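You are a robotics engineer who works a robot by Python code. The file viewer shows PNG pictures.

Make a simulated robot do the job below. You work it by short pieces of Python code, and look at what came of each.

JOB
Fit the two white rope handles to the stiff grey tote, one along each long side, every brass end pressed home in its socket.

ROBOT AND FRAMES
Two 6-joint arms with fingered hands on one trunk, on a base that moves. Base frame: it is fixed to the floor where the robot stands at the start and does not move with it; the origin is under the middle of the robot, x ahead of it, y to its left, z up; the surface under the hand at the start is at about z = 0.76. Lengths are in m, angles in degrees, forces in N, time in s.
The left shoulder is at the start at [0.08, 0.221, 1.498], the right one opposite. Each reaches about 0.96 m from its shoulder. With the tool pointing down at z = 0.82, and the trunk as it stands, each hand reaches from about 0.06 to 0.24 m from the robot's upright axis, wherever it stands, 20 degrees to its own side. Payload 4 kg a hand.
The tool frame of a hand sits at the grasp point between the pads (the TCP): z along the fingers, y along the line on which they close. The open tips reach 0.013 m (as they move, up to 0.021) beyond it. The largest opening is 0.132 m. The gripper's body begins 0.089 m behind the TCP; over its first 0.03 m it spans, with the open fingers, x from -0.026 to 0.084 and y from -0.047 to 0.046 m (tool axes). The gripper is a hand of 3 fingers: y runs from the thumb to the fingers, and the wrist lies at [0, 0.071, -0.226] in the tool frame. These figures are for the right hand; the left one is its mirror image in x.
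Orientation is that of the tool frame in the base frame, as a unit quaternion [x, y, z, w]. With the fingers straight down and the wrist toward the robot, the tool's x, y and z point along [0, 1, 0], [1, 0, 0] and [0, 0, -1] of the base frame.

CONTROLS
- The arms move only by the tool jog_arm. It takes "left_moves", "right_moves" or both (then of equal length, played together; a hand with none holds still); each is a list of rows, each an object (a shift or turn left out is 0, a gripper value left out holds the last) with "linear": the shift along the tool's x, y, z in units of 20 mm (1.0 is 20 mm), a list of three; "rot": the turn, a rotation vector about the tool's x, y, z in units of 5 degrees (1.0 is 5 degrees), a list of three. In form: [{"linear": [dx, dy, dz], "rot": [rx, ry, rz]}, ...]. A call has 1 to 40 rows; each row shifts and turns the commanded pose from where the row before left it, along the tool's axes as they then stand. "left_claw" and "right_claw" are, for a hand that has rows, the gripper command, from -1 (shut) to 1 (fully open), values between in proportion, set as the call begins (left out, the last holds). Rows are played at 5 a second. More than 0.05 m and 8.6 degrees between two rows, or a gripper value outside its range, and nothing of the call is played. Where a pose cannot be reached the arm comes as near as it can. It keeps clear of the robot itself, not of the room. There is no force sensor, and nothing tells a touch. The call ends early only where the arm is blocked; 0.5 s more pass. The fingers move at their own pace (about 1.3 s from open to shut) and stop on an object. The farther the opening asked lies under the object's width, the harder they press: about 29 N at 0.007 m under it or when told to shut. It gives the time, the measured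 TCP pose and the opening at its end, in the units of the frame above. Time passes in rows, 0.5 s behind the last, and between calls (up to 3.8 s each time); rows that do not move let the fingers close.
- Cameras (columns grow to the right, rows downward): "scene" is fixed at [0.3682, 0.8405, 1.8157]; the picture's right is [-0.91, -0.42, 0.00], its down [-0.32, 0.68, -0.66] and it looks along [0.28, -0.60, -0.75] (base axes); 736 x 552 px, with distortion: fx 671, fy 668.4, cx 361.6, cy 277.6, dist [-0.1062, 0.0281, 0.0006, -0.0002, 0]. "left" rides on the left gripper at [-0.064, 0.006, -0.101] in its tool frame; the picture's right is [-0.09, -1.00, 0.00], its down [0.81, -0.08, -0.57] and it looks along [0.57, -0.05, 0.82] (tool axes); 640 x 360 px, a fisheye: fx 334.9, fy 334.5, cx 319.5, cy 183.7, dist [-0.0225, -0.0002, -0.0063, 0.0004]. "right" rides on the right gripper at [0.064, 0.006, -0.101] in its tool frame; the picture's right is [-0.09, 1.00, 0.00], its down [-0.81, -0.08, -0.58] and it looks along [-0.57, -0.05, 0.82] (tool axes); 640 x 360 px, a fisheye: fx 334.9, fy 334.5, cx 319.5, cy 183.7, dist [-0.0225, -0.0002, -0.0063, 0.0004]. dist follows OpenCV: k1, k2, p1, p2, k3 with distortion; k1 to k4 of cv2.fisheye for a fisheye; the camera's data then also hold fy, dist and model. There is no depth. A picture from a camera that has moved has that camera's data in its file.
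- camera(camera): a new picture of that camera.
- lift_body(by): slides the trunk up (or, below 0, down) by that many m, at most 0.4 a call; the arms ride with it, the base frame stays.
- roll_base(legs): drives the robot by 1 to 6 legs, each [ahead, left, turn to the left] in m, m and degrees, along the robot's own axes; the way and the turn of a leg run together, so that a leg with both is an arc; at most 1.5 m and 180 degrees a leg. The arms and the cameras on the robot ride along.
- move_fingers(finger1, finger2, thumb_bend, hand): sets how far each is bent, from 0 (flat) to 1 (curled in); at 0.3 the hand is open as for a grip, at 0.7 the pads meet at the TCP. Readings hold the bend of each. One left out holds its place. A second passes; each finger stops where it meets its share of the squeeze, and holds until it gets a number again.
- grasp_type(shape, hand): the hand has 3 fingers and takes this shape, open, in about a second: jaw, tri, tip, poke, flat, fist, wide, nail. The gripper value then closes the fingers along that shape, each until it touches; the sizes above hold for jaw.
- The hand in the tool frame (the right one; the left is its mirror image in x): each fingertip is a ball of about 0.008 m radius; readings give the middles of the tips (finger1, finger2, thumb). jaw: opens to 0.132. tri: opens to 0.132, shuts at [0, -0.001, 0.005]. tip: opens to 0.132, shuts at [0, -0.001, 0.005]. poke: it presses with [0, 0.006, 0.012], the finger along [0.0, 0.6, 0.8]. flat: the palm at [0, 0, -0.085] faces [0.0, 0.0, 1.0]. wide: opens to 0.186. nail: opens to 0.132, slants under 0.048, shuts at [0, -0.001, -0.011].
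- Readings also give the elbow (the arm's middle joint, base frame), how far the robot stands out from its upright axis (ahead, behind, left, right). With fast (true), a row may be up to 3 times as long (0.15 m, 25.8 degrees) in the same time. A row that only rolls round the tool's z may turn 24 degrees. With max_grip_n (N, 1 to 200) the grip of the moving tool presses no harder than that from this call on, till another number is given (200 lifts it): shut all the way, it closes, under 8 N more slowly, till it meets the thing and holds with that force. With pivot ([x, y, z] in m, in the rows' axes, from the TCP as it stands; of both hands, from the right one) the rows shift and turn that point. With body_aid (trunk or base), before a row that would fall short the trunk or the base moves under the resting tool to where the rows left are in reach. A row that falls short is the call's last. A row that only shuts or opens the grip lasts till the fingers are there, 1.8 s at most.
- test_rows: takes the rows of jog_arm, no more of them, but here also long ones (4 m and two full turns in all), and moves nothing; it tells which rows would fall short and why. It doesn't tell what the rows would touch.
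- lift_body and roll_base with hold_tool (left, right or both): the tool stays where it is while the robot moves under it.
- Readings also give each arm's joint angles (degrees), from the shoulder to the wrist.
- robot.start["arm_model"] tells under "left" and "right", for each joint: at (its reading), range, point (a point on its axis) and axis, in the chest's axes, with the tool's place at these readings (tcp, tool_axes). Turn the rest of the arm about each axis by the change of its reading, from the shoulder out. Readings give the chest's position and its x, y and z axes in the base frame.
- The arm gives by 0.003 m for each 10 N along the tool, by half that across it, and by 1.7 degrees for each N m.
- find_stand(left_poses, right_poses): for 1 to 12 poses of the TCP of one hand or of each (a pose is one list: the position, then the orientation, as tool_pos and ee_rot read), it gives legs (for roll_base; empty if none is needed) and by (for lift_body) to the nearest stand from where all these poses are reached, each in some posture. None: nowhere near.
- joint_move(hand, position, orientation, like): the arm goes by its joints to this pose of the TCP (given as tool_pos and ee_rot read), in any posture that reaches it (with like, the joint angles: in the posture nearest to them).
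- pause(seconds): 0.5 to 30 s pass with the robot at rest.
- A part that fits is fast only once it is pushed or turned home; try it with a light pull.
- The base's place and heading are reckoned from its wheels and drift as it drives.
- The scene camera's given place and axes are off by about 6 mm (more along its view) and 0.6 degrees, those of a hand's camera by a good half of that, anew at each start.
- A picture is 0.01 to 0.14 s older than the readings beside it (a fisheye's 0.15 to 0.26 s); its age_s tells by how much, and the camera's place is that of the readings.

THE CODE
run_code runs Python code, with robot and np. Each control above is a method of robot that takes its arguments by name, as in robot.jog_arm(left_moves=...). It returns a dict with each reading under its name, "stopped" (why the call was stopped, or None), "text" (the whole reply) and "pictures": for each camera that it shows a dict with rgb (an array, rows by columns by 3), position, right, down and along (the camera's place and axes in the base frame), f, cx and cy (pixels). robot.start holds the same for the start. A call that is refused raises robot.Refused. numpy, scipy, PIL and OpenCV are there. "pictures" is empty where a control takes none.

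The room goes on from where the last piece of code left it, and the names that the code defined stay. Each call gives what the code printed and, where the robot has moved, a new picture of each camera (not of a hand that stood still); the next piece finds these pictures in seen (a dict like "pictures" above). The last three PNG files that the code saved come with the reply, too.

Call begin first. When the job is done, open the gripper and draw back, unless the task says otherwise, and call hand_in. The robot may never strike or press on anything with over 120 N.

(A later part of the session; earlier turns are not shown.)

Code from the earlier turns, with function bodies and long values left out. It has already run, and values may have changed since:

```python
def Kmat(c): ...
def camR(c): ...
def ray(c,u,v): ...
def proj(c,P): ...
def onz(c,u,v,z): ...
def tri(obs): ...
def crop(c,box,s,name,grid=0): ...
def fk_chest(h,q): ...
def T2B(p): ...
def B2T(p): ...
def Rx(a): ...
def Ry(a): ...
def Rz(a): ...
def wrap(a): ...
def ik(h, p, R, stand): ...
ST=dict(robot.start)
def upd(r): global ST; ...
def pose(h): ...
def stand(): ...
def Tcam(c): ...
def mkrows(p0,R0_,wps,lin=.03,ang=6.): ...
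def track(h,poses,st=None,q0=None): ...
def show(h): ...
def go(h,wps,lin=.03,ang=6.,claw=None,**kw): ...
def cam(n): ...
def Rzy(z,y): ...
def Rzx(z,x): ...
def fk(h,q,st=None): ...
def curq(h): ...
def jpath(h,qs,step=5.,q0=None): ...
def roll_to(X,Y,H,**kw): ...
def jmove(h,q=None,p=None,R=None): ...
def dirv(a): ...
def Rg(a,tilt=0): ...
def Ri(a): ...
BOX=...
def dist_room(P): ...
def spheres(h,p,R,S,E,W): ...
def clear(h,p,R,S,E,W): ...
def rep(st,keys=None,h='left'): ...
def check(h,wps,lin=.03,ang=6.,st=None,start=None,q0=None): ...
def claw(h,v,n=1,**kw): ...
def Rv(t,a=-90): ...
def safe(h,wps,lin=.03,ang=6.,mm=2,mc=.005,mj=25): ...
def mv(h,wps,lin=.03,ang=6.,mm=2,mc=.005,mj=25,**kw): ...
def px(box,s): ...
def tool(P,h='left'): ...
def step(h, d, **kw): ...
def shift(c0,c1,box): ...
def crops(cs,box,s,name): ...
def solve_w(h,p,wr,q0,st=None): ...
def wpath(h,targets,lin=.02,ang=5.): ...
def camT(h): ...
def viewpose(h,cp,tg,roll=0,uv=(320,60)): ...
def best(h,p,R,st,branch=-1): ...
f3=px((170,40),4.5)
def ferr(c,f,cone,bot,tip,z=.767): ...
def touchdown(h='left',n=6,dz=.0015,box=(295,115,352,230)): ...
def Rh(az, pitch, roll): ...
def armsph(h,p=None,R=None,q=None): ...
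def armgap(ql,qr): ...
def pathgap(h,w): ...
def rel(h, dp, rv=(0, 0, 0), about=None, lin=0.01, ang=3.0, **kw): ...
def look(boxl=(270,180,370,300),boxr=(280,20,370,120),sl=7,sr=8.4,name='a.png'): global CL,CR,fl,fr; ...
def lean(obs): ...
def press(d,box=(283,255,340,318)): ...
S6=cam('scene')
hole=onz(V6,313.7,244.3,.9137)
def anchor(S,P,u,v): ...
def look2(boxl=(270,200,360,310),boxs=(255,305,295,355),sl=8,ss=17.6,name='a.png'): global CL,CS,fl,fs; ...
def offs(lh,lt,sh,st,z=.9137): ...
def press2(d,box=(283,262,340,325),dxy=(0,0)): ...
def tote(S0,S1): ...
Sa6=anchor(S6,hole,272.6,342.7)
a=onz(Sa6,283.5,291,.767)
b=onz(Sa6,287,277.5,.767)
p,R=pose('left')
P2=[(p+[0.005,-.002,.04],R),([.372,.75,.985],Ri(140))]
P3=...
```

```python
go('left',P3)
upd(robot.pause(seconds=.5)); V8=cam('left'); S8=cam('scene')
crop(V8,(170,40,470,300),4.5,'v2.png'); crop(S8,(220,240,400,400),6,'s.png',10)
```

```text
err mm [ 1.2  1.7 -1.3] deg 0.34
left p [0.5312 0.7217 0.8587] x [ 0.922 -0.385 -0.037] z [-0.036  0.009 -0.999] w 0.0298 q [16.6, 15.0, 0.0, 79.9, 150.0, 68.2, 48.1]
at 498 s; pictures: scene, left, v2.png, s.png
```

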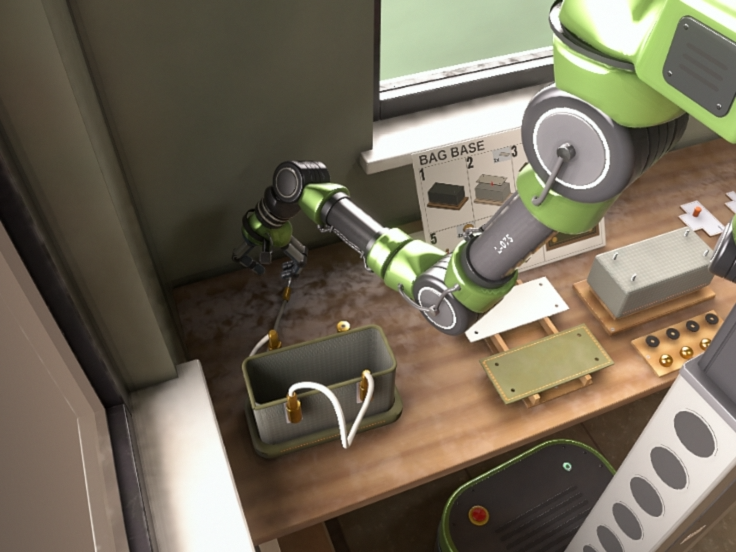

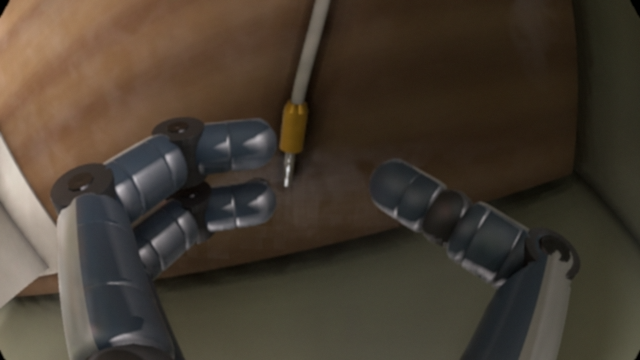

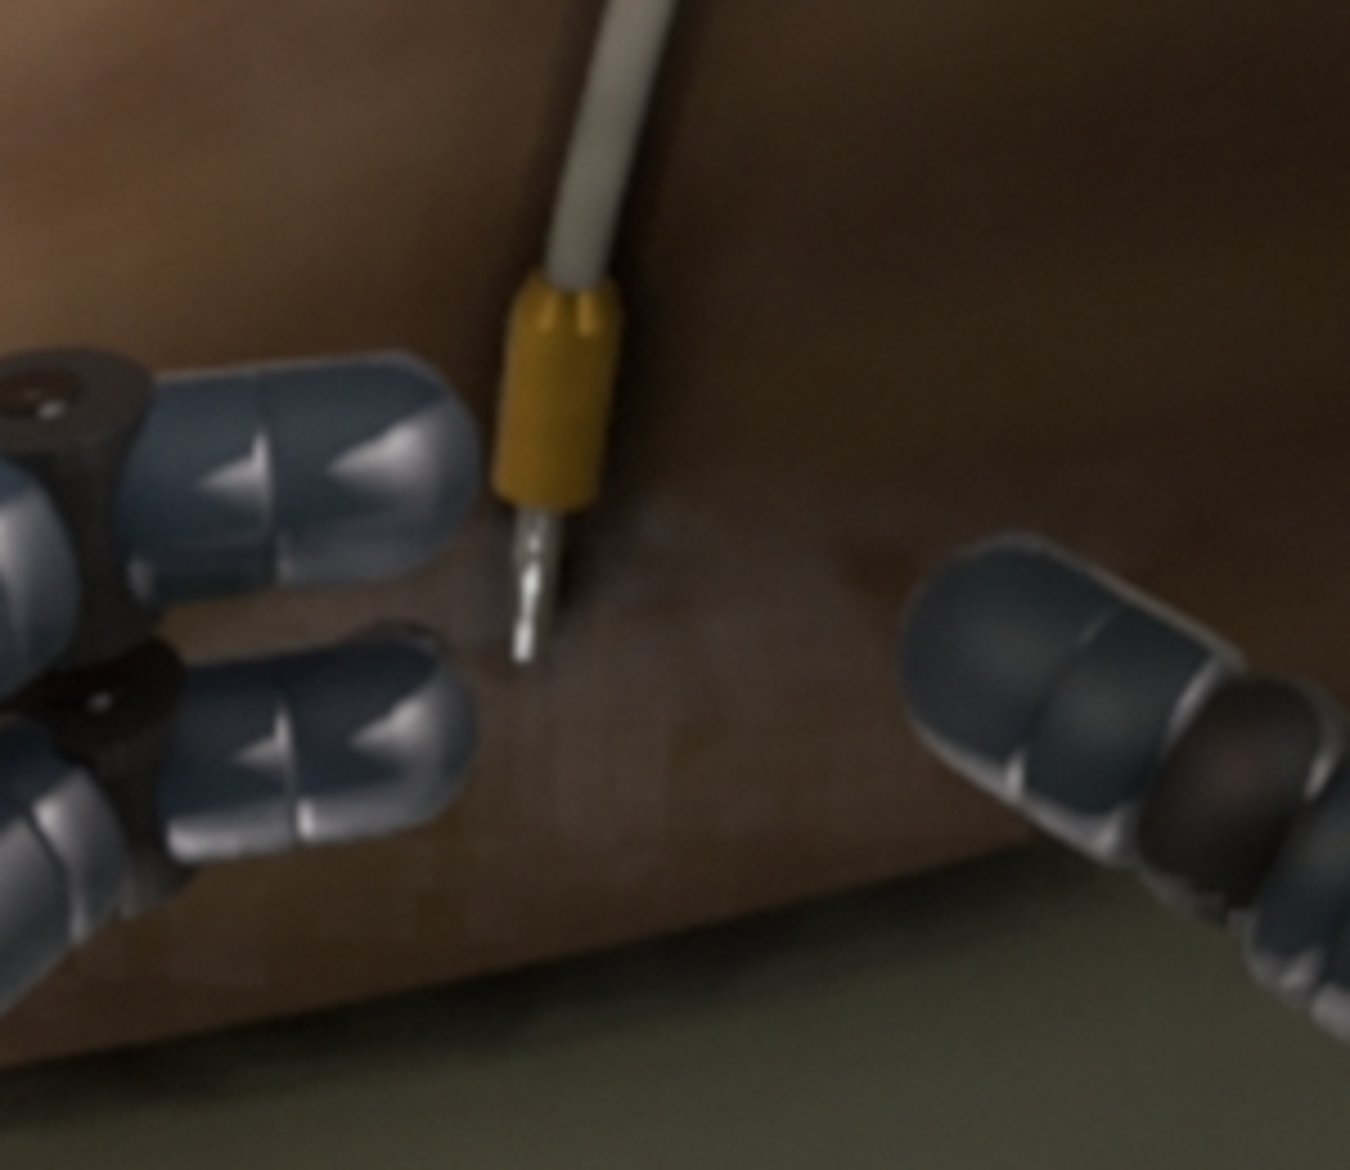

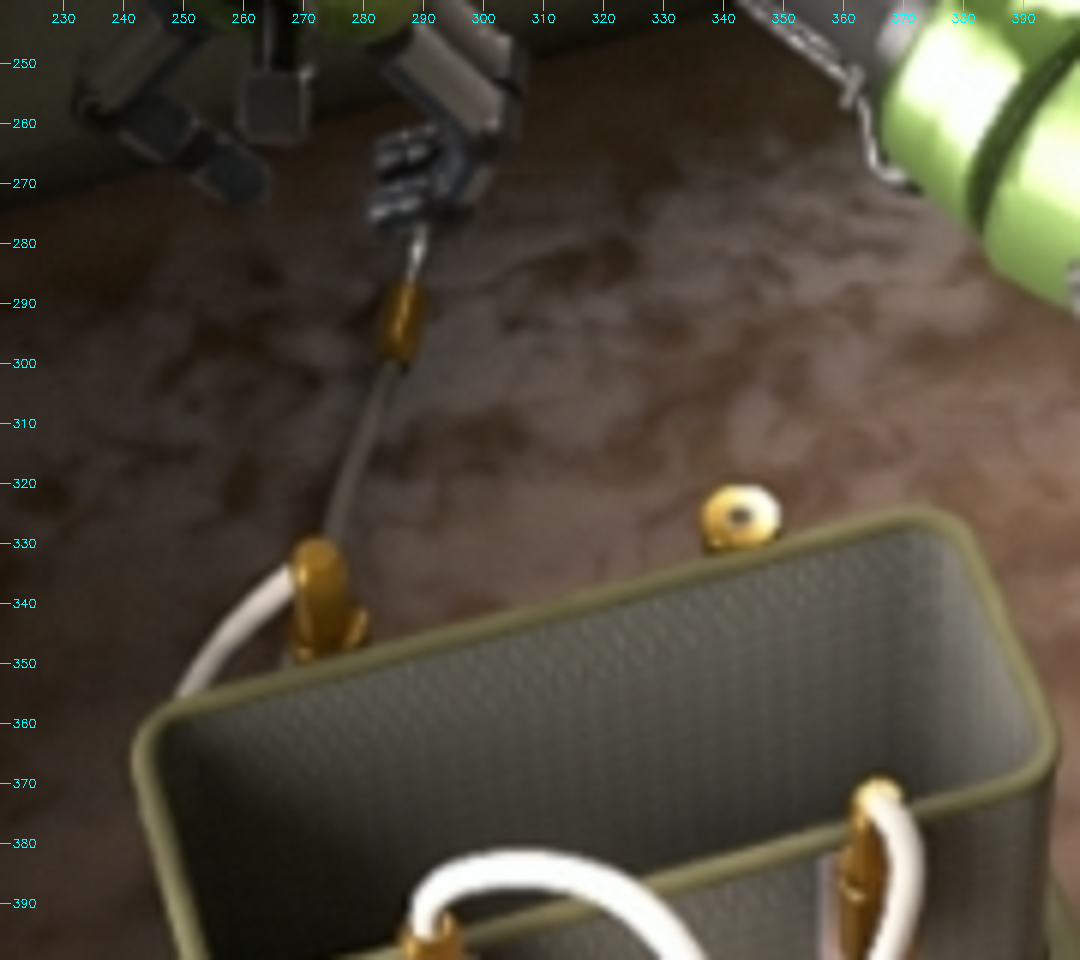

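```python
C,aB=ferr(V8,f3,(566,318),(546,490),(526,655),z=.770); print(C,aB)
print(stand())
```

```text
cone,bot,tip [array([0.5351, 0.7027, 0.77  ]), array([0.5591, 0.6915, 0.77  ]), array([0.5848, 0.6791, 0.77  ])] len 0.026492284752287765 0.028532154428927876 az -25.434867073297504
[0.5471 0.6971 0.77  ] -25.434867073297504
(np.float64(0.01816265270828228), np.float64(0.23376132709795758), np.float64(6.899999999999999), 1.4478)
at 498 s; pictures: none, as the robot has not moved
```

```python
print(BOX)
FRp=np.array([.3295,.652])
st0=stand()
for dst in ((0,0,0,0),(0,0,0,.03),(0,.04,0,0),(0,.04,0,.03)):
  st=tuple(np.array(st0)+dst); print(st)
  for az in (115,125,135,145,155):
    o=[]
    for z in (.985,.926):
        R=Ri(az); p=np.r_[FRp,z]+R[:,2]*.0105
        m,q,c=best('left',p,R,st,1); o.append((round(m),None if q is None else np.round(q).astype(int).tolist(),c))
    print(az,o)
```

```text
{'table': ([0.07, -1.5, 0.72], [0.66, 0.9, 0.76]), 'wall': ([0.655, -2, 0], [1, 2, 3]), 'side': ([-2, 0.915, 0], [1, 2, 3]), 'ssill': ([-2, 0.885, 0.81], [0.375, 1, 0.865]), 'bsill': ([0.59, -2, 0.97], [0.7, 0.51, 1.03]), 'tote': ([0.215, 0.59, 0.76], [0.322, 0.835, 0.91]), 'plates': ([0.1, 0.19, 0.76], [0.42, 0.42, 0.81]), 'bag': ([0.2, -0.14, 0.76], [0.38, 0.15, 0.87]), 'handle': ([0.09, 0.64, 0.91], [0.22, 0.79, 1.05])}
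(np.float64(0.01816265270828228), np.float64(0.23376132709795758), np.float64(6.899999999999999), np.float64(1.4478))
115 [(33, [-14, -13, 0, 94, 89, 82, 9], (0.057, 'palm-tote')), (33, [-14, -9, 0, 81, 87, 82, 19], (0.027, 'palm-tote'))]
125 [(25, [-12, -7, 0, 89, 90, 90, 8], (0.064, 'palm-tote')), (25, [-12, -4, 0, 75, 90, 90, 19], (0.036, 'palm-tote'))]
135 [(18, [-9, -2, 0, 83, 91, 97, 9], (0.072, 'palm-tote')), (19, [-9, 2, 0, 69, 92, 96, 20], (0.039, 'wrist-sign'))]
145 [(12, [-6, 4, 0, 77, 92, 103, 10], (0.054, 'wrist-sign')), (12, [-6, 8, 0, 62, 95, 103, 21], (0.024, 'wrist-sign'))]
155 [(5, [-2, 9, 0, 71, 94, 110, 11], (0.033, 'wrist-bsill')), (6, [-2, 13, 0, 54, 98, 109, 24], (0.027, 'wrist-sign'))]
(np.float64(0.01816265270828228), np.float64(0.23376132709795758), np.float64(6.899999999999999), np.float64(1.4778))
115 [(33, [-14, -11, 0, 87, 88, 82, 14], (0.057, 'palm-tote')), (32, [-14, -7, 0, 73, 87, 83, 25], (0.027, 'palm-tote'))]
125 [(25, [-12, -6, 0, 82, 90, 90, 14], (0.064, 'palm-tote')), (25, [-12, -1, 0, 67, 90, 90, 25], (0.036, 'palm-tote'))]
135 [(18, [-9, 0, 0, 76, 92, 97, 14], (0.072, 'palm-tote')), (19, [-9, 5, 0, 60, 93, 96, 26], (0.039, 'wrist-sign'))]
145 [(12, [-6, 5, 0, 70, 94, 103, 15], (0.054, 'wrist-sign')), (13, [-6, 11, 0, 51, 96, 102, 28], (0.024, 'wrist-sign'))]
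155 [(6, [-2, 11, 0, 63, 96, 109, 17], (0.033, 'wrist-bsill')), (8, [-2, 18, 0, 42, 101, 107, 32], (0.027, 'wrist-sign'))]
(np.float64(0.01816265270828228), np.float64(0.2737613270979576), np.float64(6.899999999999999), np.float64(1.4478))
115 [(25, [-22, -12, 0, 93, 90, 90, 9], (0.057, 'palm-tote')), (25, [-22, -8, 0, 80, 90, 90, 19], (0.027, 'palm-tote'))]
125 [(19, [-19, -6, 0, 88, 91, 96, 8], (0.063, 'elbow-handle')), (19, [-19, -3, 0, 74, 92, 96, 19], (0.036, 'palm-tote'))]
135 [(12, [-15, -1, 0, 82, 92, 103, 9], (0.066, 'elbow-handle')), (13, [-15, 3, 0, 68, 94, 102, 20], (0.039, 'wrist-sign'))]
145 [(6, [-12, 4, 0, 77, 93, 109, 10], (0.054, 'wrist-sign')), (7, [-12, 8, 0, 61, 97, 108, 22], (0.024, 'wrist-sign'))]
155 [(0, [-8, 9, 0, 71, 95, 115, 12], (0.033, 'wrist-bsill')), (2, [-8, 13, 0, 54, 100, 113, 25], (0.027, 'wrist-sign'))]
(np.float64(0.01816265270828228), np.float64(0.2737613270979576), np.float64(6.899999999999999), np.float64(1.4778))
115 [(25, [-22, -10, 0, 86, 90, 90, 14], (0.057, 'palm-tote')), (25, [-22, -6, 0, 72, 90, 90, 24], (0.027, 'palm-tote'))]
125 [(19, [-19, -5, 0, 81, 92, 96, 14], (0.064, 'palm-tote')), (19, [-19, 0, 0, 66, 93, 96, 25], (0.036, 'palm-tote'))]
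135 [(12, [-15, 1, 0, 75, 93, 103, 14], (0.072, 'palm-tote')), (13, [-15, 5, 0, 59, 96, 102, 26], (0.039, 'wrist-sign'))]
145 [(6, [-12, 6, 0, 69, 95, 109, 16], (0.054, 'wrist-sign')), (8, [-12, 11, 0, 51, 99, 107, 29], (0.024, 'wrist-sign'))]
155 [(1, [-8, 11, 0, 63, 98, 114, 18], (0.033, 'wrist-bsill')), (3, [-8, 17, 0, 42, 104, 112, 33], (0.027, 'wrist-sign'))]
at 498 s; pictures: none, as the robot has not moved
```

```python
RgB=Rg(aB,-4); pg=C-RgB@np.array([-.004,-.001,-.011]); print(pg)
mv('left',[([pg[0],pg[1],.82],RgB),([pg[0],pg[1],.79],RgB)],lin=.015)
upd(robot.pause(seconds=.5)); V2=cam('left'); crop(V2,(170,40,470,300),4.5,'v2.png')
```

```text
[0.55   0.6938 0.7591]
ok rows 6 margin 11.1 jump 3.5 (0.054, 'elbow-handle') end q [ 15.  19.   0.  63. 151.  57.  53.]
err mm [-0.1  1.9 -0.2] deg 0.36
left p [0.5499 0.6957 0.7898] x [ 0.904 -0.428 -0.005] z [-0.036 -0.065 -0.997] w 0.0298 q [14.8, 18.3, 0.0, 64.4, 151.8, 58.3, 52.8]
at 500 s; pictures: scene, left, v2.png
```

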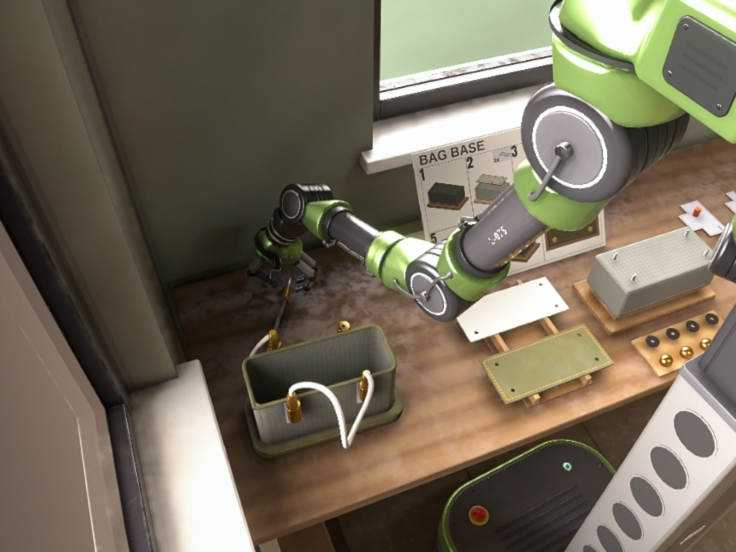

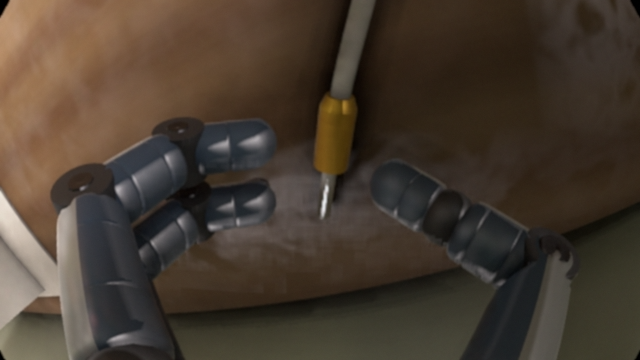

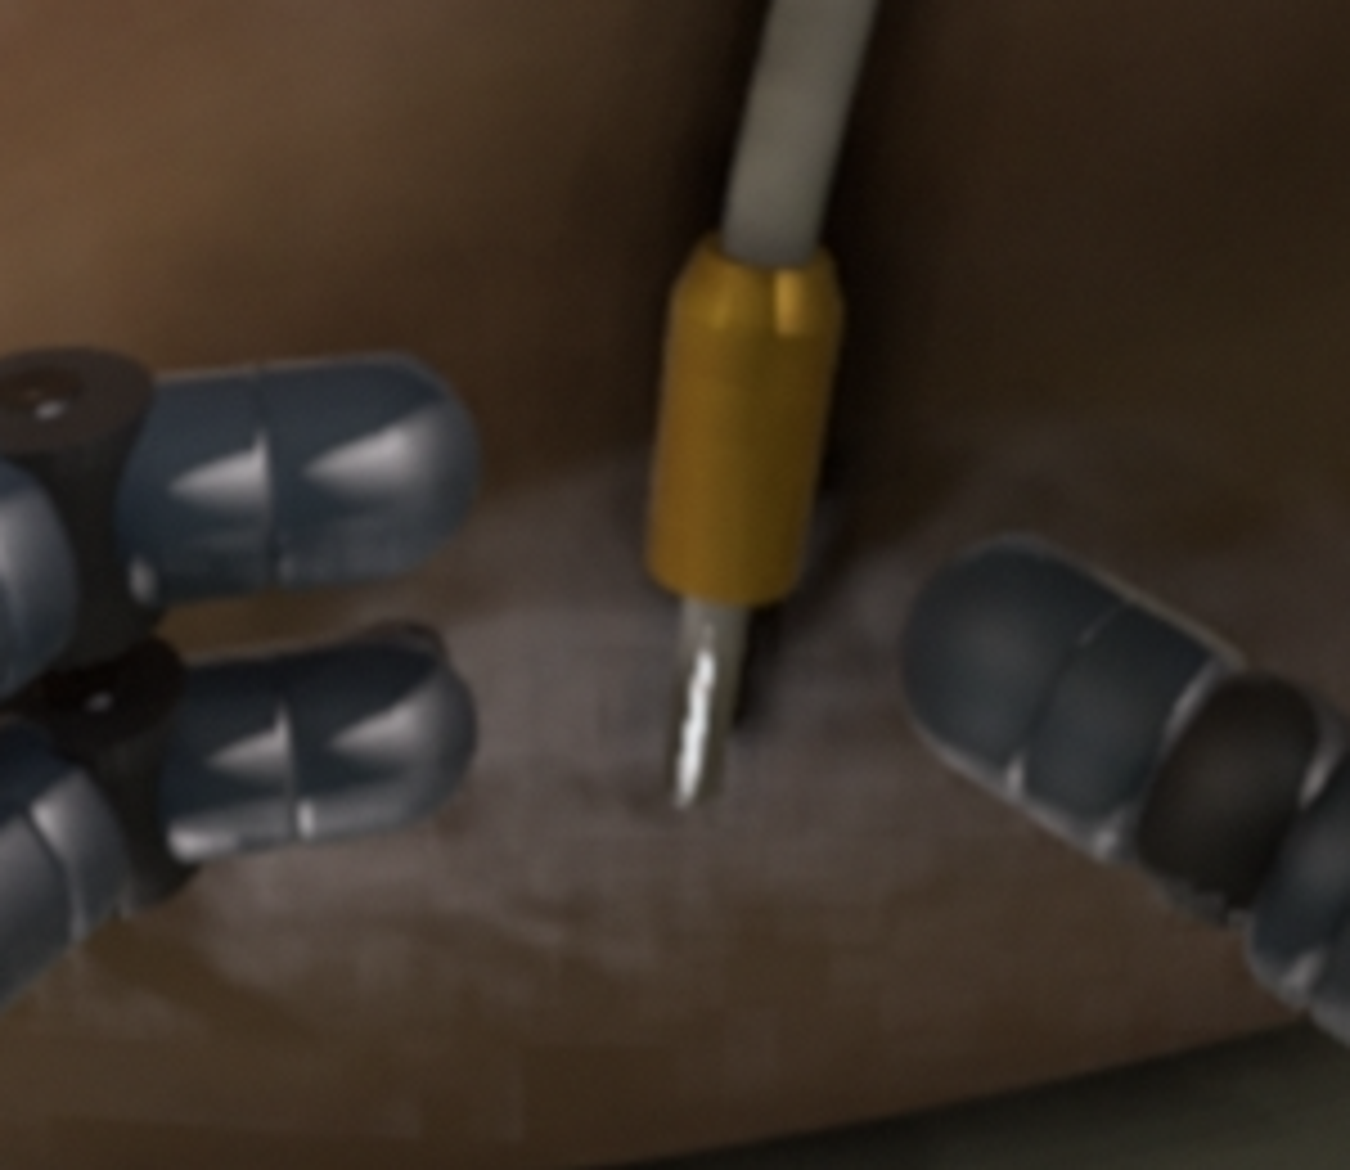

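```python
C,aB=ferr(V2,f3,(757,308),(724,572),(693,800),z=.770); print(C,aB)
RgB=Rg(aB,-4); pg=C-RgB@np.array([-.0035,-.0,-.011]); print(pg)
mv('left',[([pg[0],pg[1],.778],RgB),([pg[0],pg[1],.7635],RgB)],lin=.008,mc=-1)
upd(robot.pause(seconds=.5)); V3=cam('left'); show('left'); crop(V3,(250,90,400,290),6,'v3.png',10)
```

```text
cone,bot,tip [array([0.5374, 0.7045, 0.77  ]), array([0.5616, 0.6931, 0.77  ]), array([0.5871, 0.681 , 0.77  ])] len 0.026766327282610518 0.028254517114517392 az -25.27670525293755
[0.5495 0.6988 0.77  ] -25.27670525293755
[0.5523 0.6966 0.759 ]
ok rows 4 margin 13.0 jump 3.7 (0.052, 'elbow-handle') end q [ 15.  21.   0.  55. 149.  52.  57.]
err mm [-0.3  0.4  0.7] deg 0.24
left p [0.5521 0.697  0.7642] x [ 0.904 -0.427  0.003] z [-0.026 -0.061 -0.998] w 0.0298 q [14.8, 19.9, 0.0, 57.3, 149.8, 53.0, 56.4]
left p [0.5522 0.6969 0.7642] x [ 0.904 -0.427  0.003] z [-0.026 -0.061 -0.998] w 0.0298 q [14.8, 19.9, 0.0, 57.3, 149.8, 53.0, 56.4]
at 502 s; pictures: scene, left, v3.png
```

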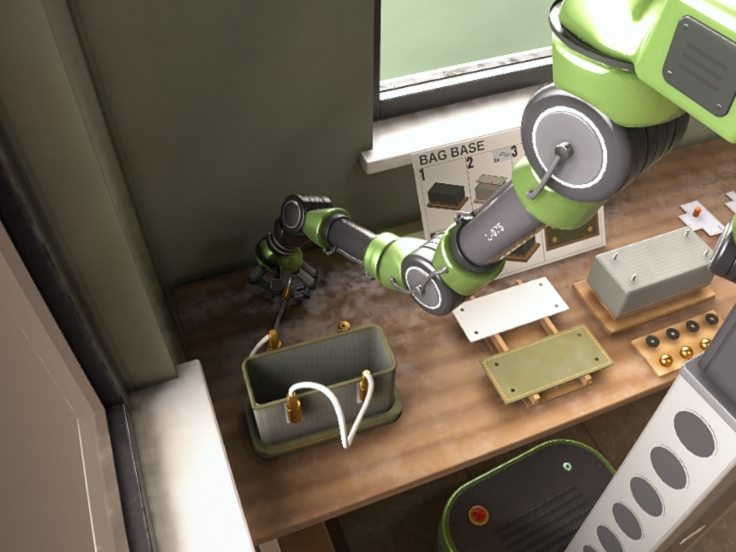

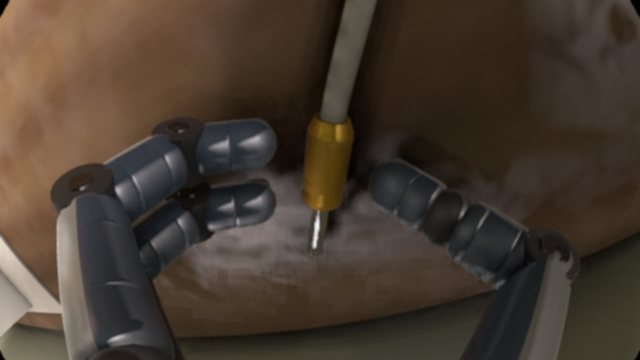

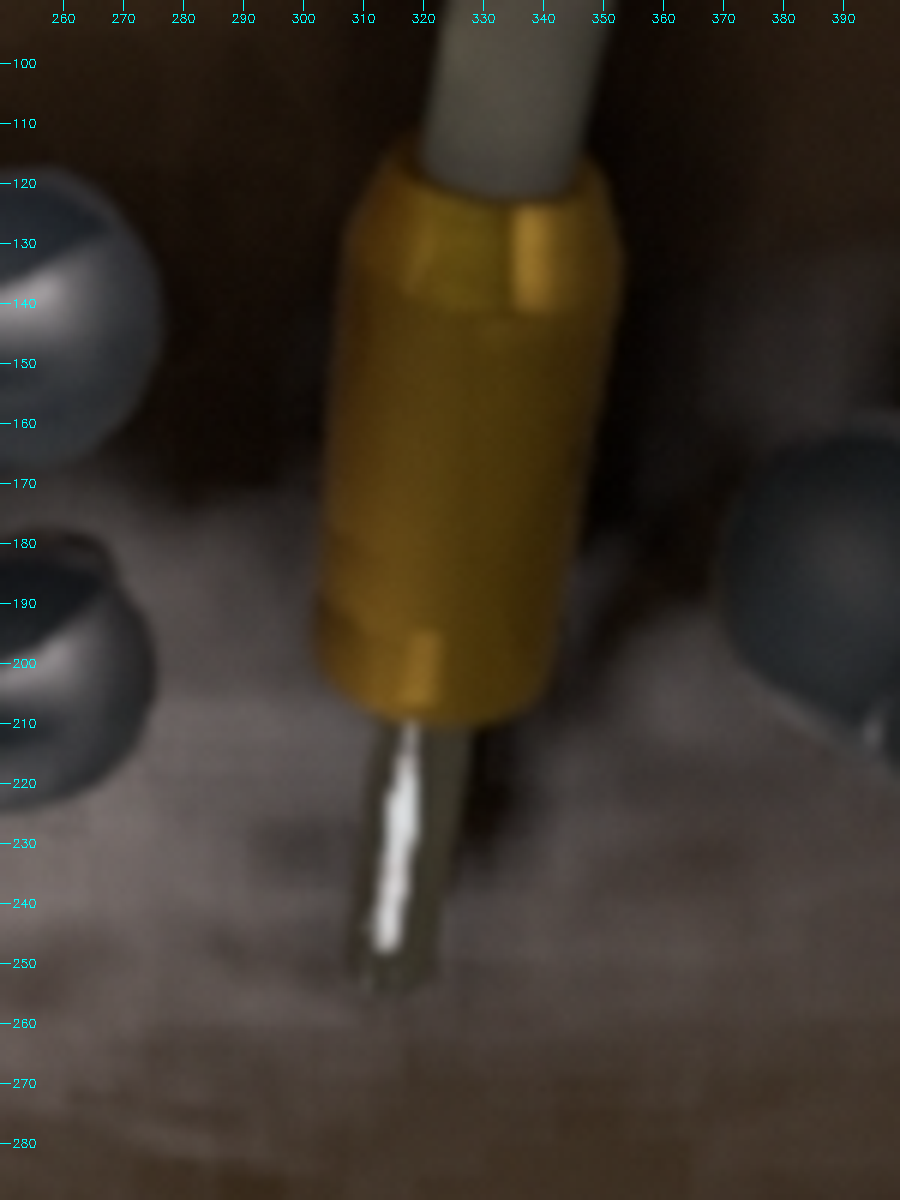

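```python
step('left',[-.0011+.0004,.0005+.0009,-.002])
V4=touchdown(); show('left'); crop(V4,(250,90,400,290),6,'v3.png',10)
```

```text
moved [-0.6 -0.8 -2.2] now [0.5516 0.6961 0.762 ] rot [0. 0. 0.] w 0.0298 [[-0.0121, 0.023, -0.0111], [0.0129, 0.0233, -0.0112], [-0.0003, -0.0241, -0.0121]]
moved [ 0.1  0.7 -1.7] now [0.5514 0.6968 0.7602] rot [0. 0. 0.] w 0.0299 [[-0.0121, 0.023, -0.0111], [0.0129, 0.0233, -0.0112], [-0.0003, -0.0241, -0.0121]]
   shift [-1.25  2.14  0.97]
moved [ 0.4 -1.4 -0.5] now [0.5518 0.6955 0.7597] rot [0. 0. 0.] w 0.0297 [[-0.0121, 0.023, -0.0111], [0.0129, 0.0233, -0.0112], [-0.0003, -0.0241, -0.0121]]
   shift [ 0.93 -0.45  0.98]
left p [0.5518 0.6956 0.7596] x [ 0.904 -0.427  0.004] z [-0.024 -0.061 -0.998] w 0.0297 q [15.0, 20.2, 0.0, 56.2, 149.4, 52.2, 56.8]
at 505 s; pictures: scene, left, v3.png
```

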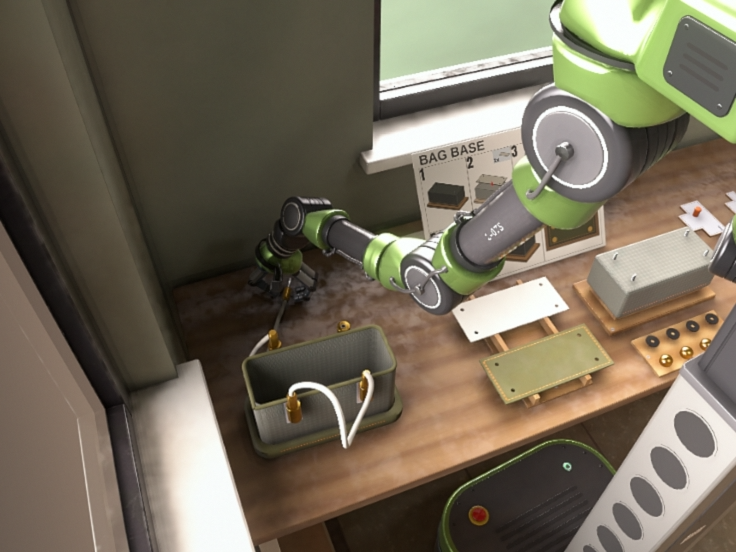

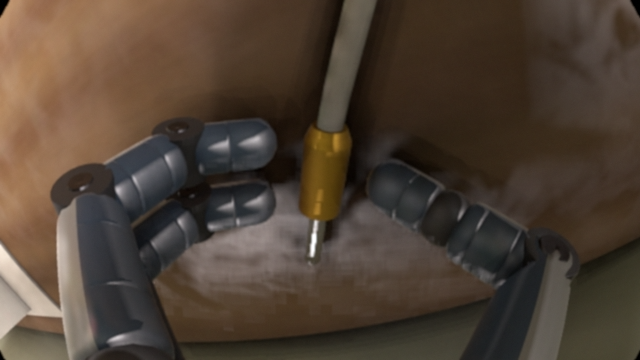

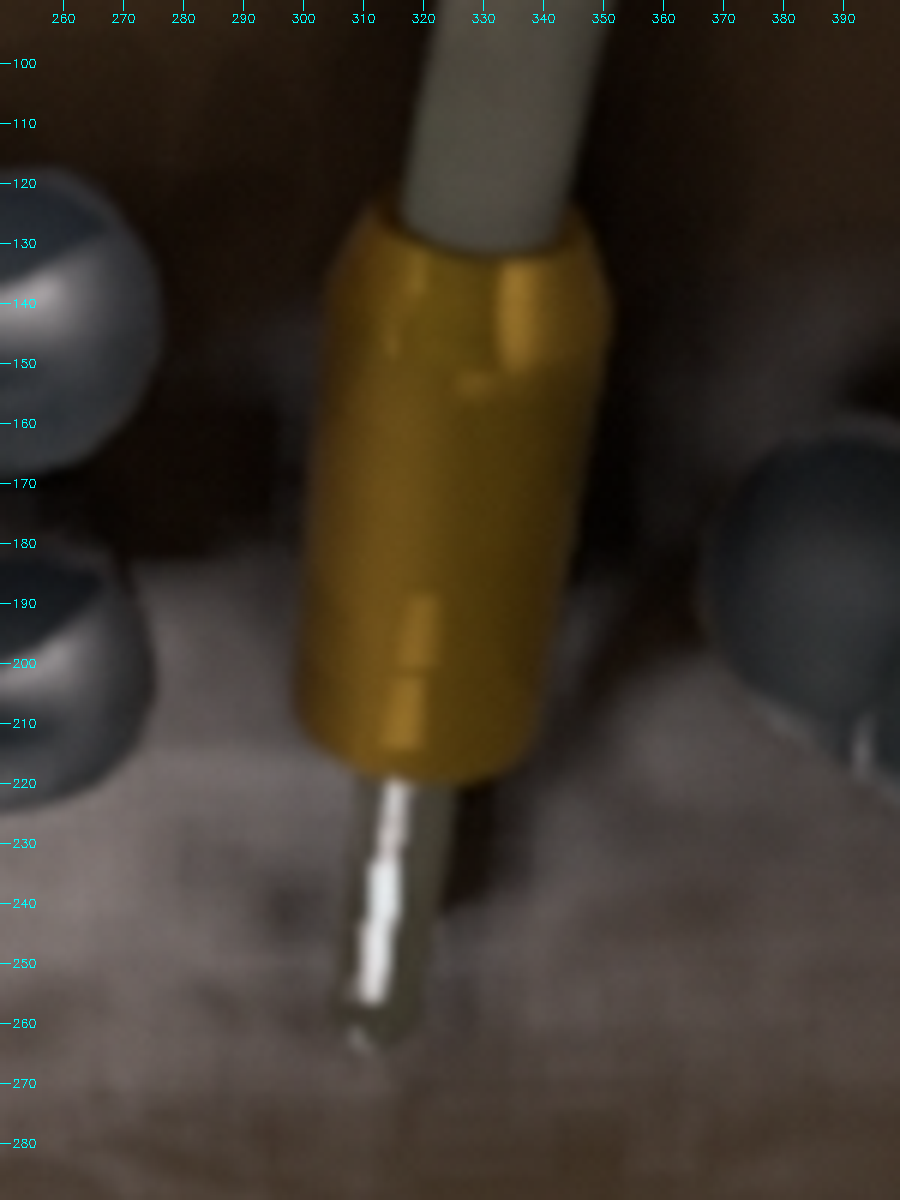

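```python
step('left',[0.0003,0,-.0015])
claw('left',-1,max_grip_n=5)
step('left',[0,0,-.001])
claw('left',-1,2)
V4b=cam('left')
step('left',[0,0,.018],lin=.006)
claw('left',-1,2,max_grip_n=8)
V5=cam('left'); print(shift(V4b,V5,(305,125,350,210))); show('left'); crop(V5,(250,90,400,290),6,'v3.png',10)
```

```text
moved [ 0.1  0.3 -0.4] now [0.5519 0.6959 0.7592] rot [ 0.12 -0.22 -0.01] w 0.0297 [[-0.0121, 0.023, -0.0111], [0.0129, 0.0233, -0.0112], [-0.0004, -0.0224, -0.0122]]
-1 w 0.0127 [[-0.0119, 0.0125, -0.0105], [0.0119, 0.0132, -0.011], [-0.0001, -0.0153, -0.0132]] [0.72, 0.72, 0.52]
moved [ 1.4  1.8 -0.8] now [0.5523 0.6978 0.7581] rot [0. 0. 0.] w 0.0129 [[-0.0125, 0.0137, -0.0108], [0.0114, 0.0145, -0.0112], [0.0003, -0.0132, -0.0129]]
-1 w 0.013 [[-0.0125, 0.0137, -0.0108], [0.0114, 0.0145, -0.0112], [0.0003, -0.0132, -0.0129]] [0.72, 0.72, 0.52]
moved [ 0.6 -1.6 16.6] now [0.5529 0.6963 0.7746] rot [-0.16 -0.03 -0.  ] w 0.0126 [[-0.0125, 0.0137, -0.0108], [0.0114, 0.0145, -0.0112], [-0.0005, -0.0158, -0.0135]]
-1 w 0.0108 [[-0.0117, 0.0133, -0.011], [0.0126, 0.0127, -0.0111], [0.0003, -0.0138, -0.0133]] [0.72, 0.72, 0.53]
[ 1.1  -1.89  0.94]
left p [0.5529 0.6963 0.7747] x [ 0.904 -0.428  0.003] z [-0.026 -0.061 -0.998] w 0.0108 q [14.9, 19.4, 0.0, 60.0, 150.6, 54.8, 55.0]
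at 510 s; pictures: scene, left, v3.png
```

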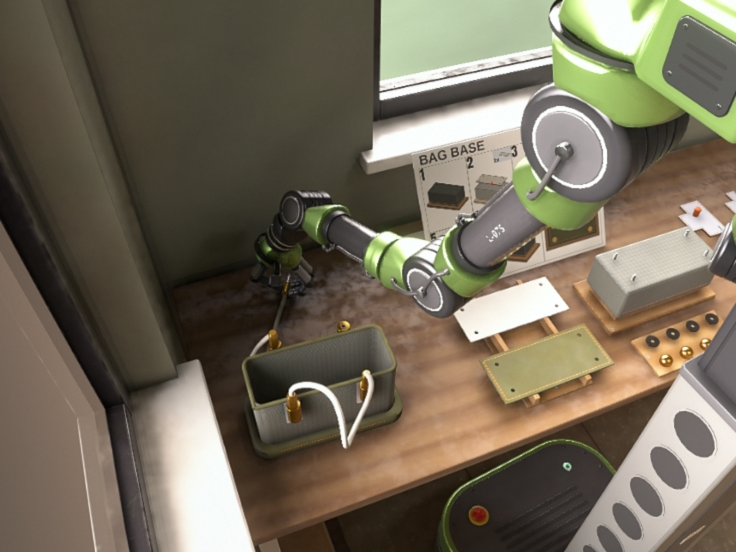

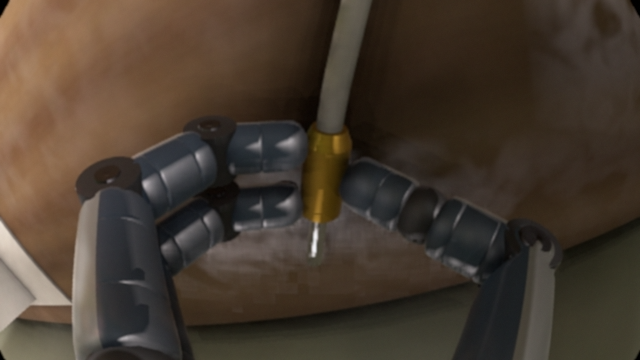

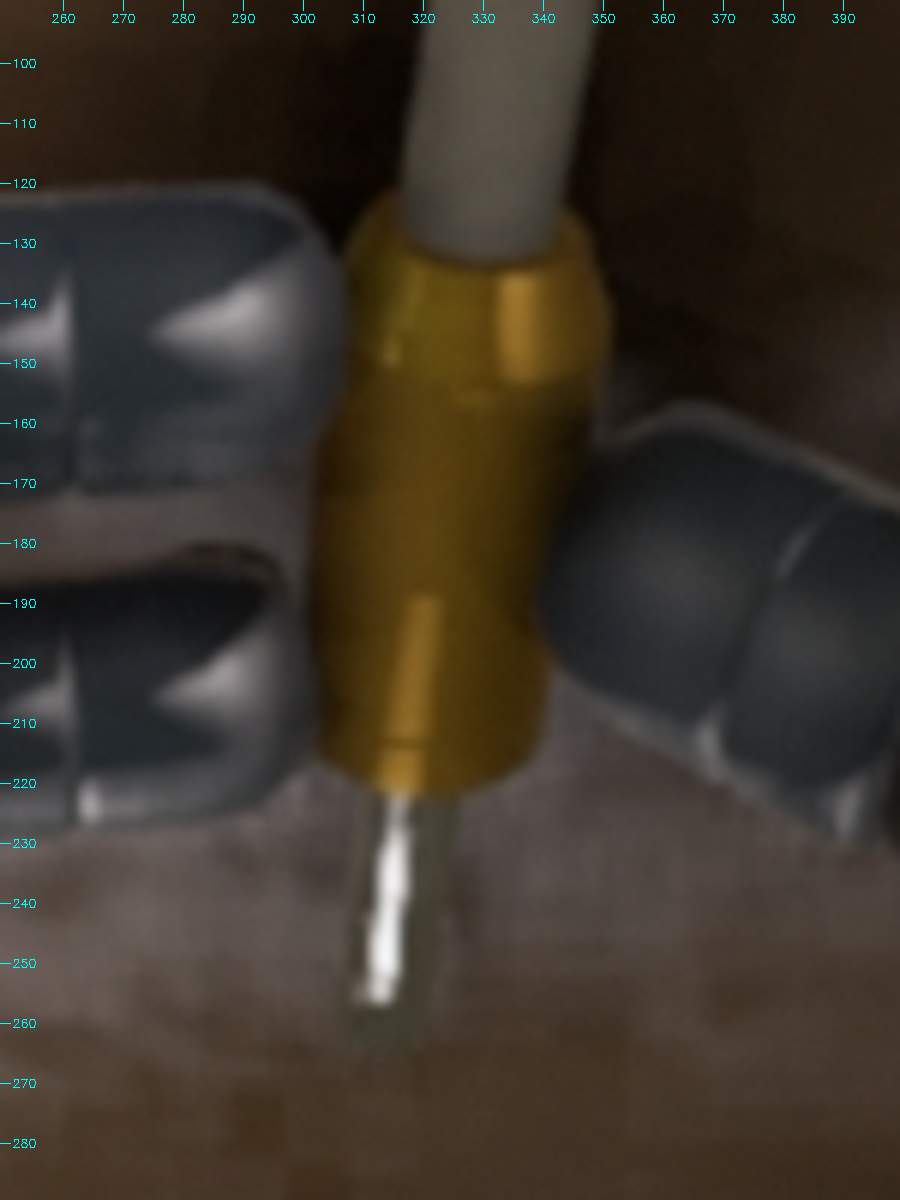

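```python
P=wpath('left',[([.515,.695,.83],[152,64,28]),([.455,.68,.89],[150,80,-15]),([.40,.66,.95],[125,90,-33]),([.365,.645,.978],[102,96,-10])])+[([.345,.638,.978],Ri(140))]
for i,(p,R) in enumerate(P):
    if i%2==0: print(i,np.round(p,3),'pin',np.round(R[:,0],2),'z',np.round(R[:,2],2),'y',np.round(R[:,1],2))
print(len(P)); safe('left',P)
t=track('left',P)
print([clear('left',*Pp,*x[2:5]) for x,Pp in zip(t,P)])
```

```text
0 [0.547 0.696 0.784] pin [ 0.88 -0.48 -0.04] z [-0.06 -0.04 -1.  ] y [-0.47 -0.88  0.06]
2 [0.534 0.696 0.802] pin [ 0.82 -0.57 -0.11] z [-0.13  0.02 -0.99] y [-0.56 -0.82  0.06]
4 [0.521 0.695 0.821] pin [ 0.74 -0.65 -0.2 ] z [-0.2   0.07 -0.98] y [-0.65 -0.76  0.08]
6 [0.508 0.693 0.837] pin [ 0.63 -0.72 -0.29] z [-0.28  0.14 -0.95] y [-0.73 -0.68  0.11]
8 [0.495 0.69  0.85 ] pin [ 0.49 -0.79 -0.38] z [-0.36  0.22 -0.91] y [-0.79 -0.58  0.18]
10 [0.482 0.687 0.863] pin [ 0.32 -0.83 -0.46] z [-0.44  0.3  -0.85] y [-0.84 -0.48  0.26]
12 [0.468 0.683 0.877] pin [ 0.15 -0.84 -0.52] z [-0.49  0.39 -0.78] y [-0.86 -0.37  0.36]
14 [0.455 0.68  0.89 ] pin [-0.03 -0.84 -0.54] z [-0.52  0.48 -0.71] y [-0.85 -0.26  0.45]
16 [0.433 0.672 0.914] pin [-0.26 -0.71 -0.65] z [-0.55  0.66 -0.51] y [-0.8  -0.23  0.56]
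18 [0.411 0.664 0.938] pin [-0.47 -0.55 -0.69] z [-0.54  0.8  -0.27] y [-0.7  -0.24  0.67]
20 [0.393 0.657 0.956] pin [-0.52 -0.43 -0.73] z [-0.55  0.83 -0.09] y [-0.65 -0.36  0.67]
22 [0.379 0.651 0.967] pin [-0.43 -0.33 -0.84] z [-0.61  0.79 -0.  ] y [-0.67 -0.51  0.54]
24 [0.365 0.645 0.978] pin [-0.32 -0.2  -0.93] z [-0.65  0.76  0.07] y [-0.69 -0.62  0.37]
26
ok rows 35 margin 12.0 jump 5.4 (0.034, 'wrist-sign') end q [-10.   5.   0.  74.  92. 103.  11.]
[(0.053, 'elbow-handle'), (0.055, 'elbow-handle'), (0.057, 'elbow-handle'), (0.059, 'elbow-handle'), (0.06, 'elbow-handle'), (0.062, 'elbow-handle'), (0.064, 'elbow-handle'), (0.062, 'wrist-bsill'), (0.057, 'wrist-bsill'), (0.053, 'wrist-bsill'), (0.049, 'wrist-bsill'), (0.045, 'wrist-bsill'), (0.043, 'wrist-bsill'), (0.041, 'wrist-bsill'), (0.041, 'wrist-bsill'), (0.035, 'wrist-bsill'), (0.036, 'wrist-bsill'), (0.04, 'wrist-bsill'), (0.047, 'wrist-bsill'), (0.056, 'wrist-bsill'), (0.056, 'wrist-bsill'), (0.057, 'wrist-sign'), (0.052, 'wrist-sign'), (0.049, 'wrist-sign'), (0.047, 'wrist-sign'), (0.034, 'wrist-sign')]
at 510 s; pictures: none, as the robot has not moved
```

```python
claw('left',-1,1,max_grip_n=11); Vh=cam('left')
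go('left',P[:15])
V6=cam('left'); print(ST['left_grip_width'],shift(Vh,V6,(305,125,350,215)))
crops([Vh,V6],(270,90,380,280),5,'v3.png'); crop(cam('scene'),(180,160,440,460),4,'s.png')
```

```text
-1 w 0.0109 [[-0.0117, 0.0133, -0.011], [0.0126, 0.0127, -0.0111], [0.0003, -0.0138, -0.0133]] [0.72, 0.72, 0.53]
err mm [-1.5 -0.4 -1.5] deg 0.36
left p [0.4535 0.6796 0.8885] x [-0.029 -0.839 -0.543] z [-0.521  0.476 -0.708] w 0.0109 q [4.8, 10.1, 0.0, 85.9, 150.1, 80.5, -14.7]
0.0109 [-3.89 25.    0.49]
at 514 s; pictures: scene, left, v3.png, s.png
```

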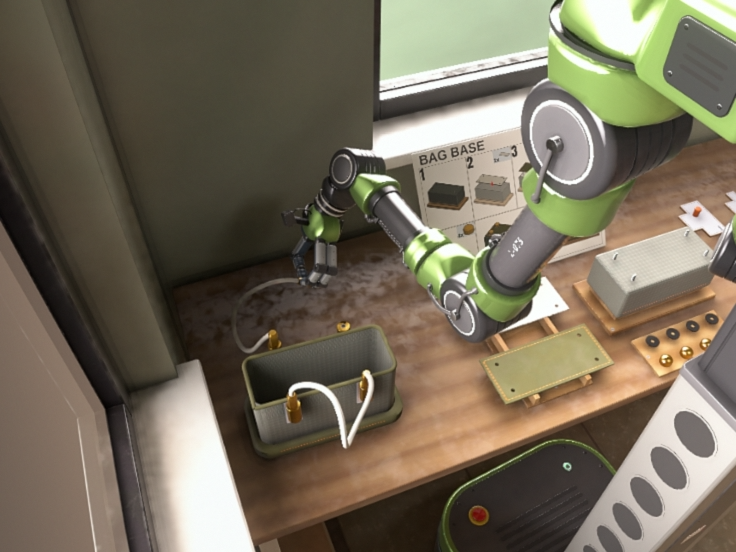

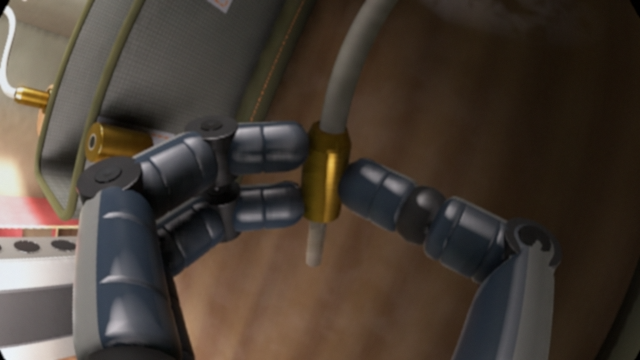

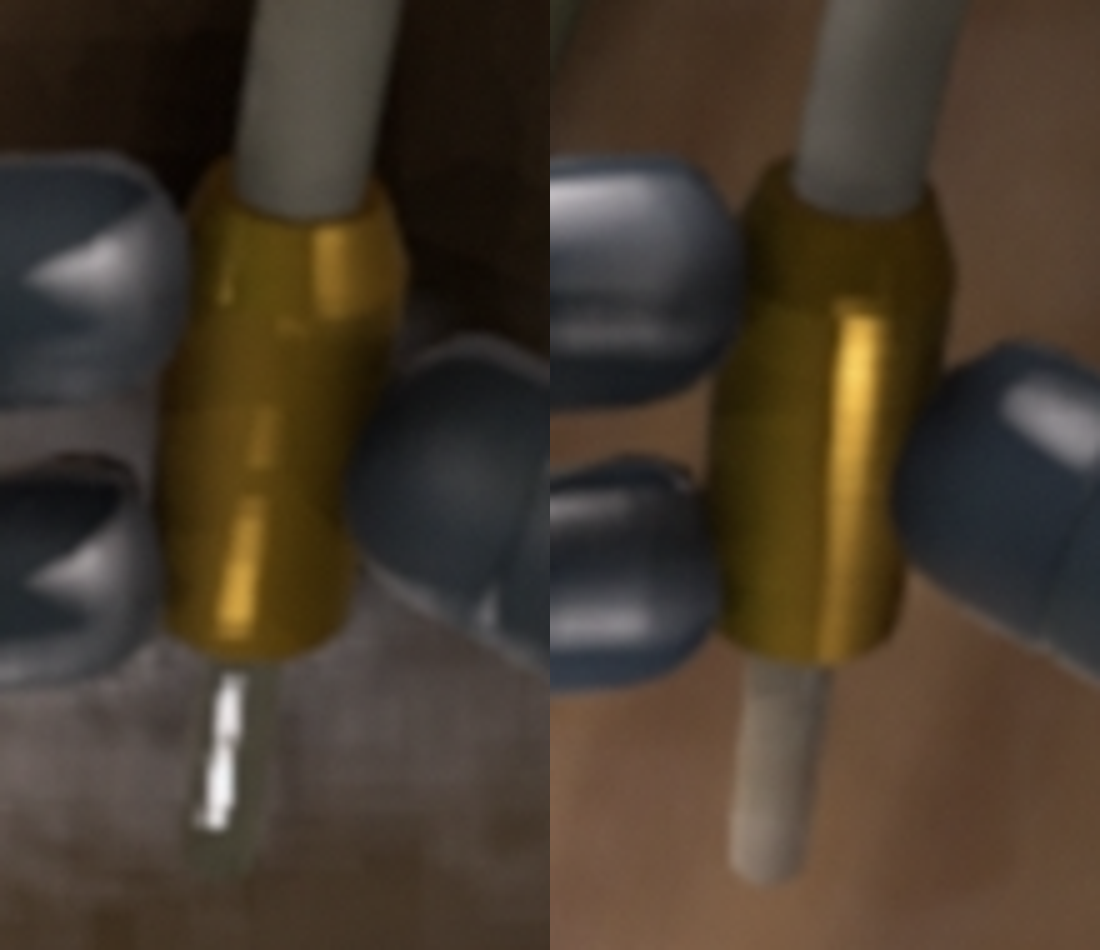

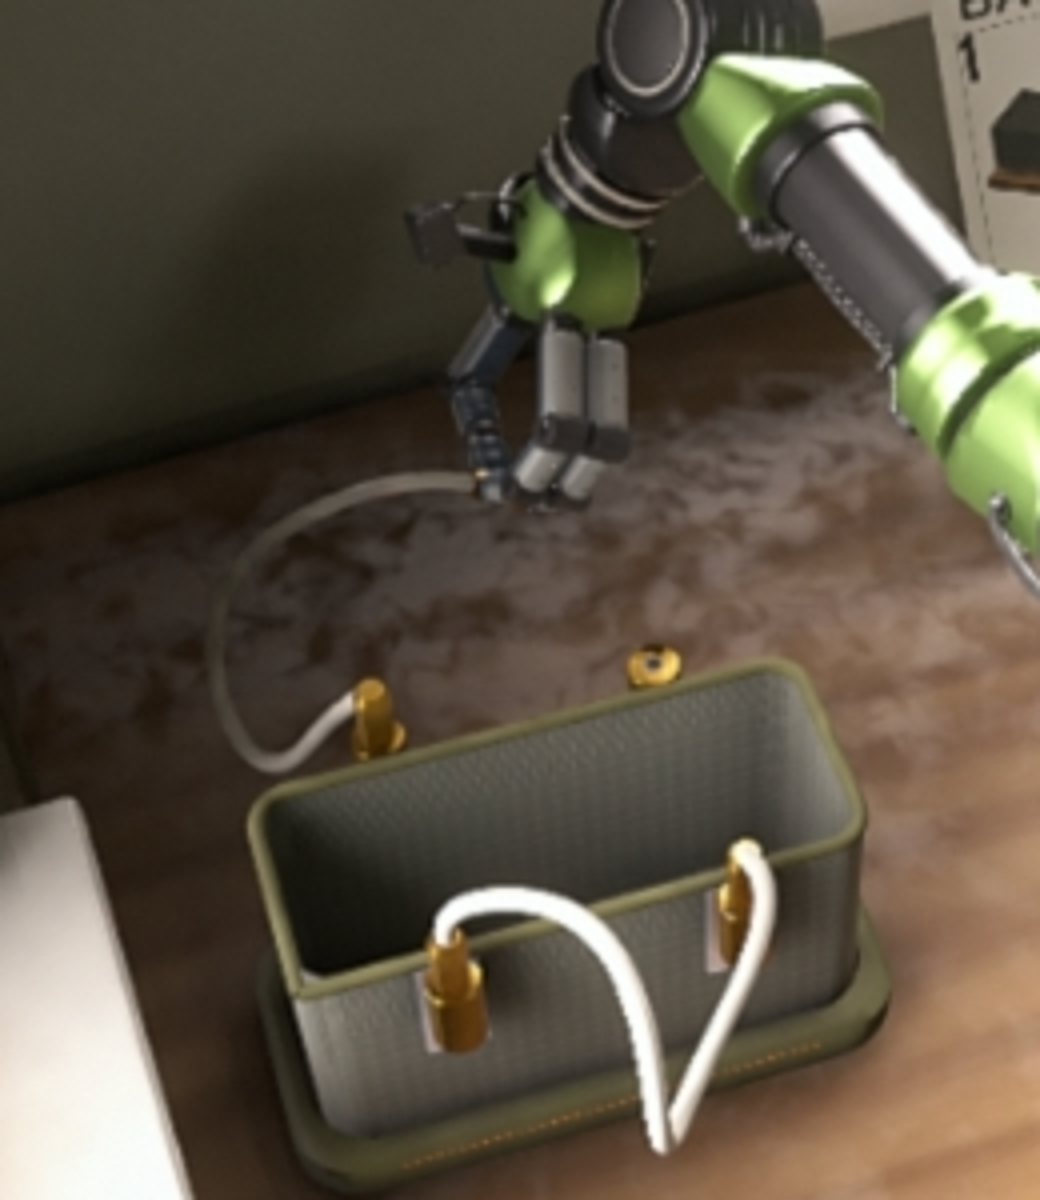

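```python
go('left',P[15:21]); V6a=cam('left'); print(ST['left_grip_width'])
if ST['left_grip_width']>.0095:
    go('left',P[21:]); upd(robot.pause(seconds=.5))
V6=cam('left'); S6b=cam('scene'); print(ST['left_grip_width'])
crops([V6a,V6],(270,90,380,310),5,'v3.png'); crop(S6b,(220,230,400,390),6,'s.png',10)
```

```text
err mm [ 2.6 -0.6  1.5] deg 0.51
left p [0.3956 0.6564 0.9571] x [-0.529 -0.426 -0.734] z [-0.552  0.83  -0.084] w 0.0109 q [-9.8, 3.3, 0.0, 84.7, 120.1, 92.0, -28.5]
0.0109
err mm [-2.7  2.3  0.5] deg 0.38
left p [0.3423 0.6403 0.9785] x [ 0.003 -0.006 -1.   ] z [-0.765  0.644 -0.006] w 0.0108 q [-10.4, 4.3, 0.0, 76.1, 92.7, 103.2, 10.2]
0.0107
at 520 s; pictures: scene, left, v3.png, s.png
```

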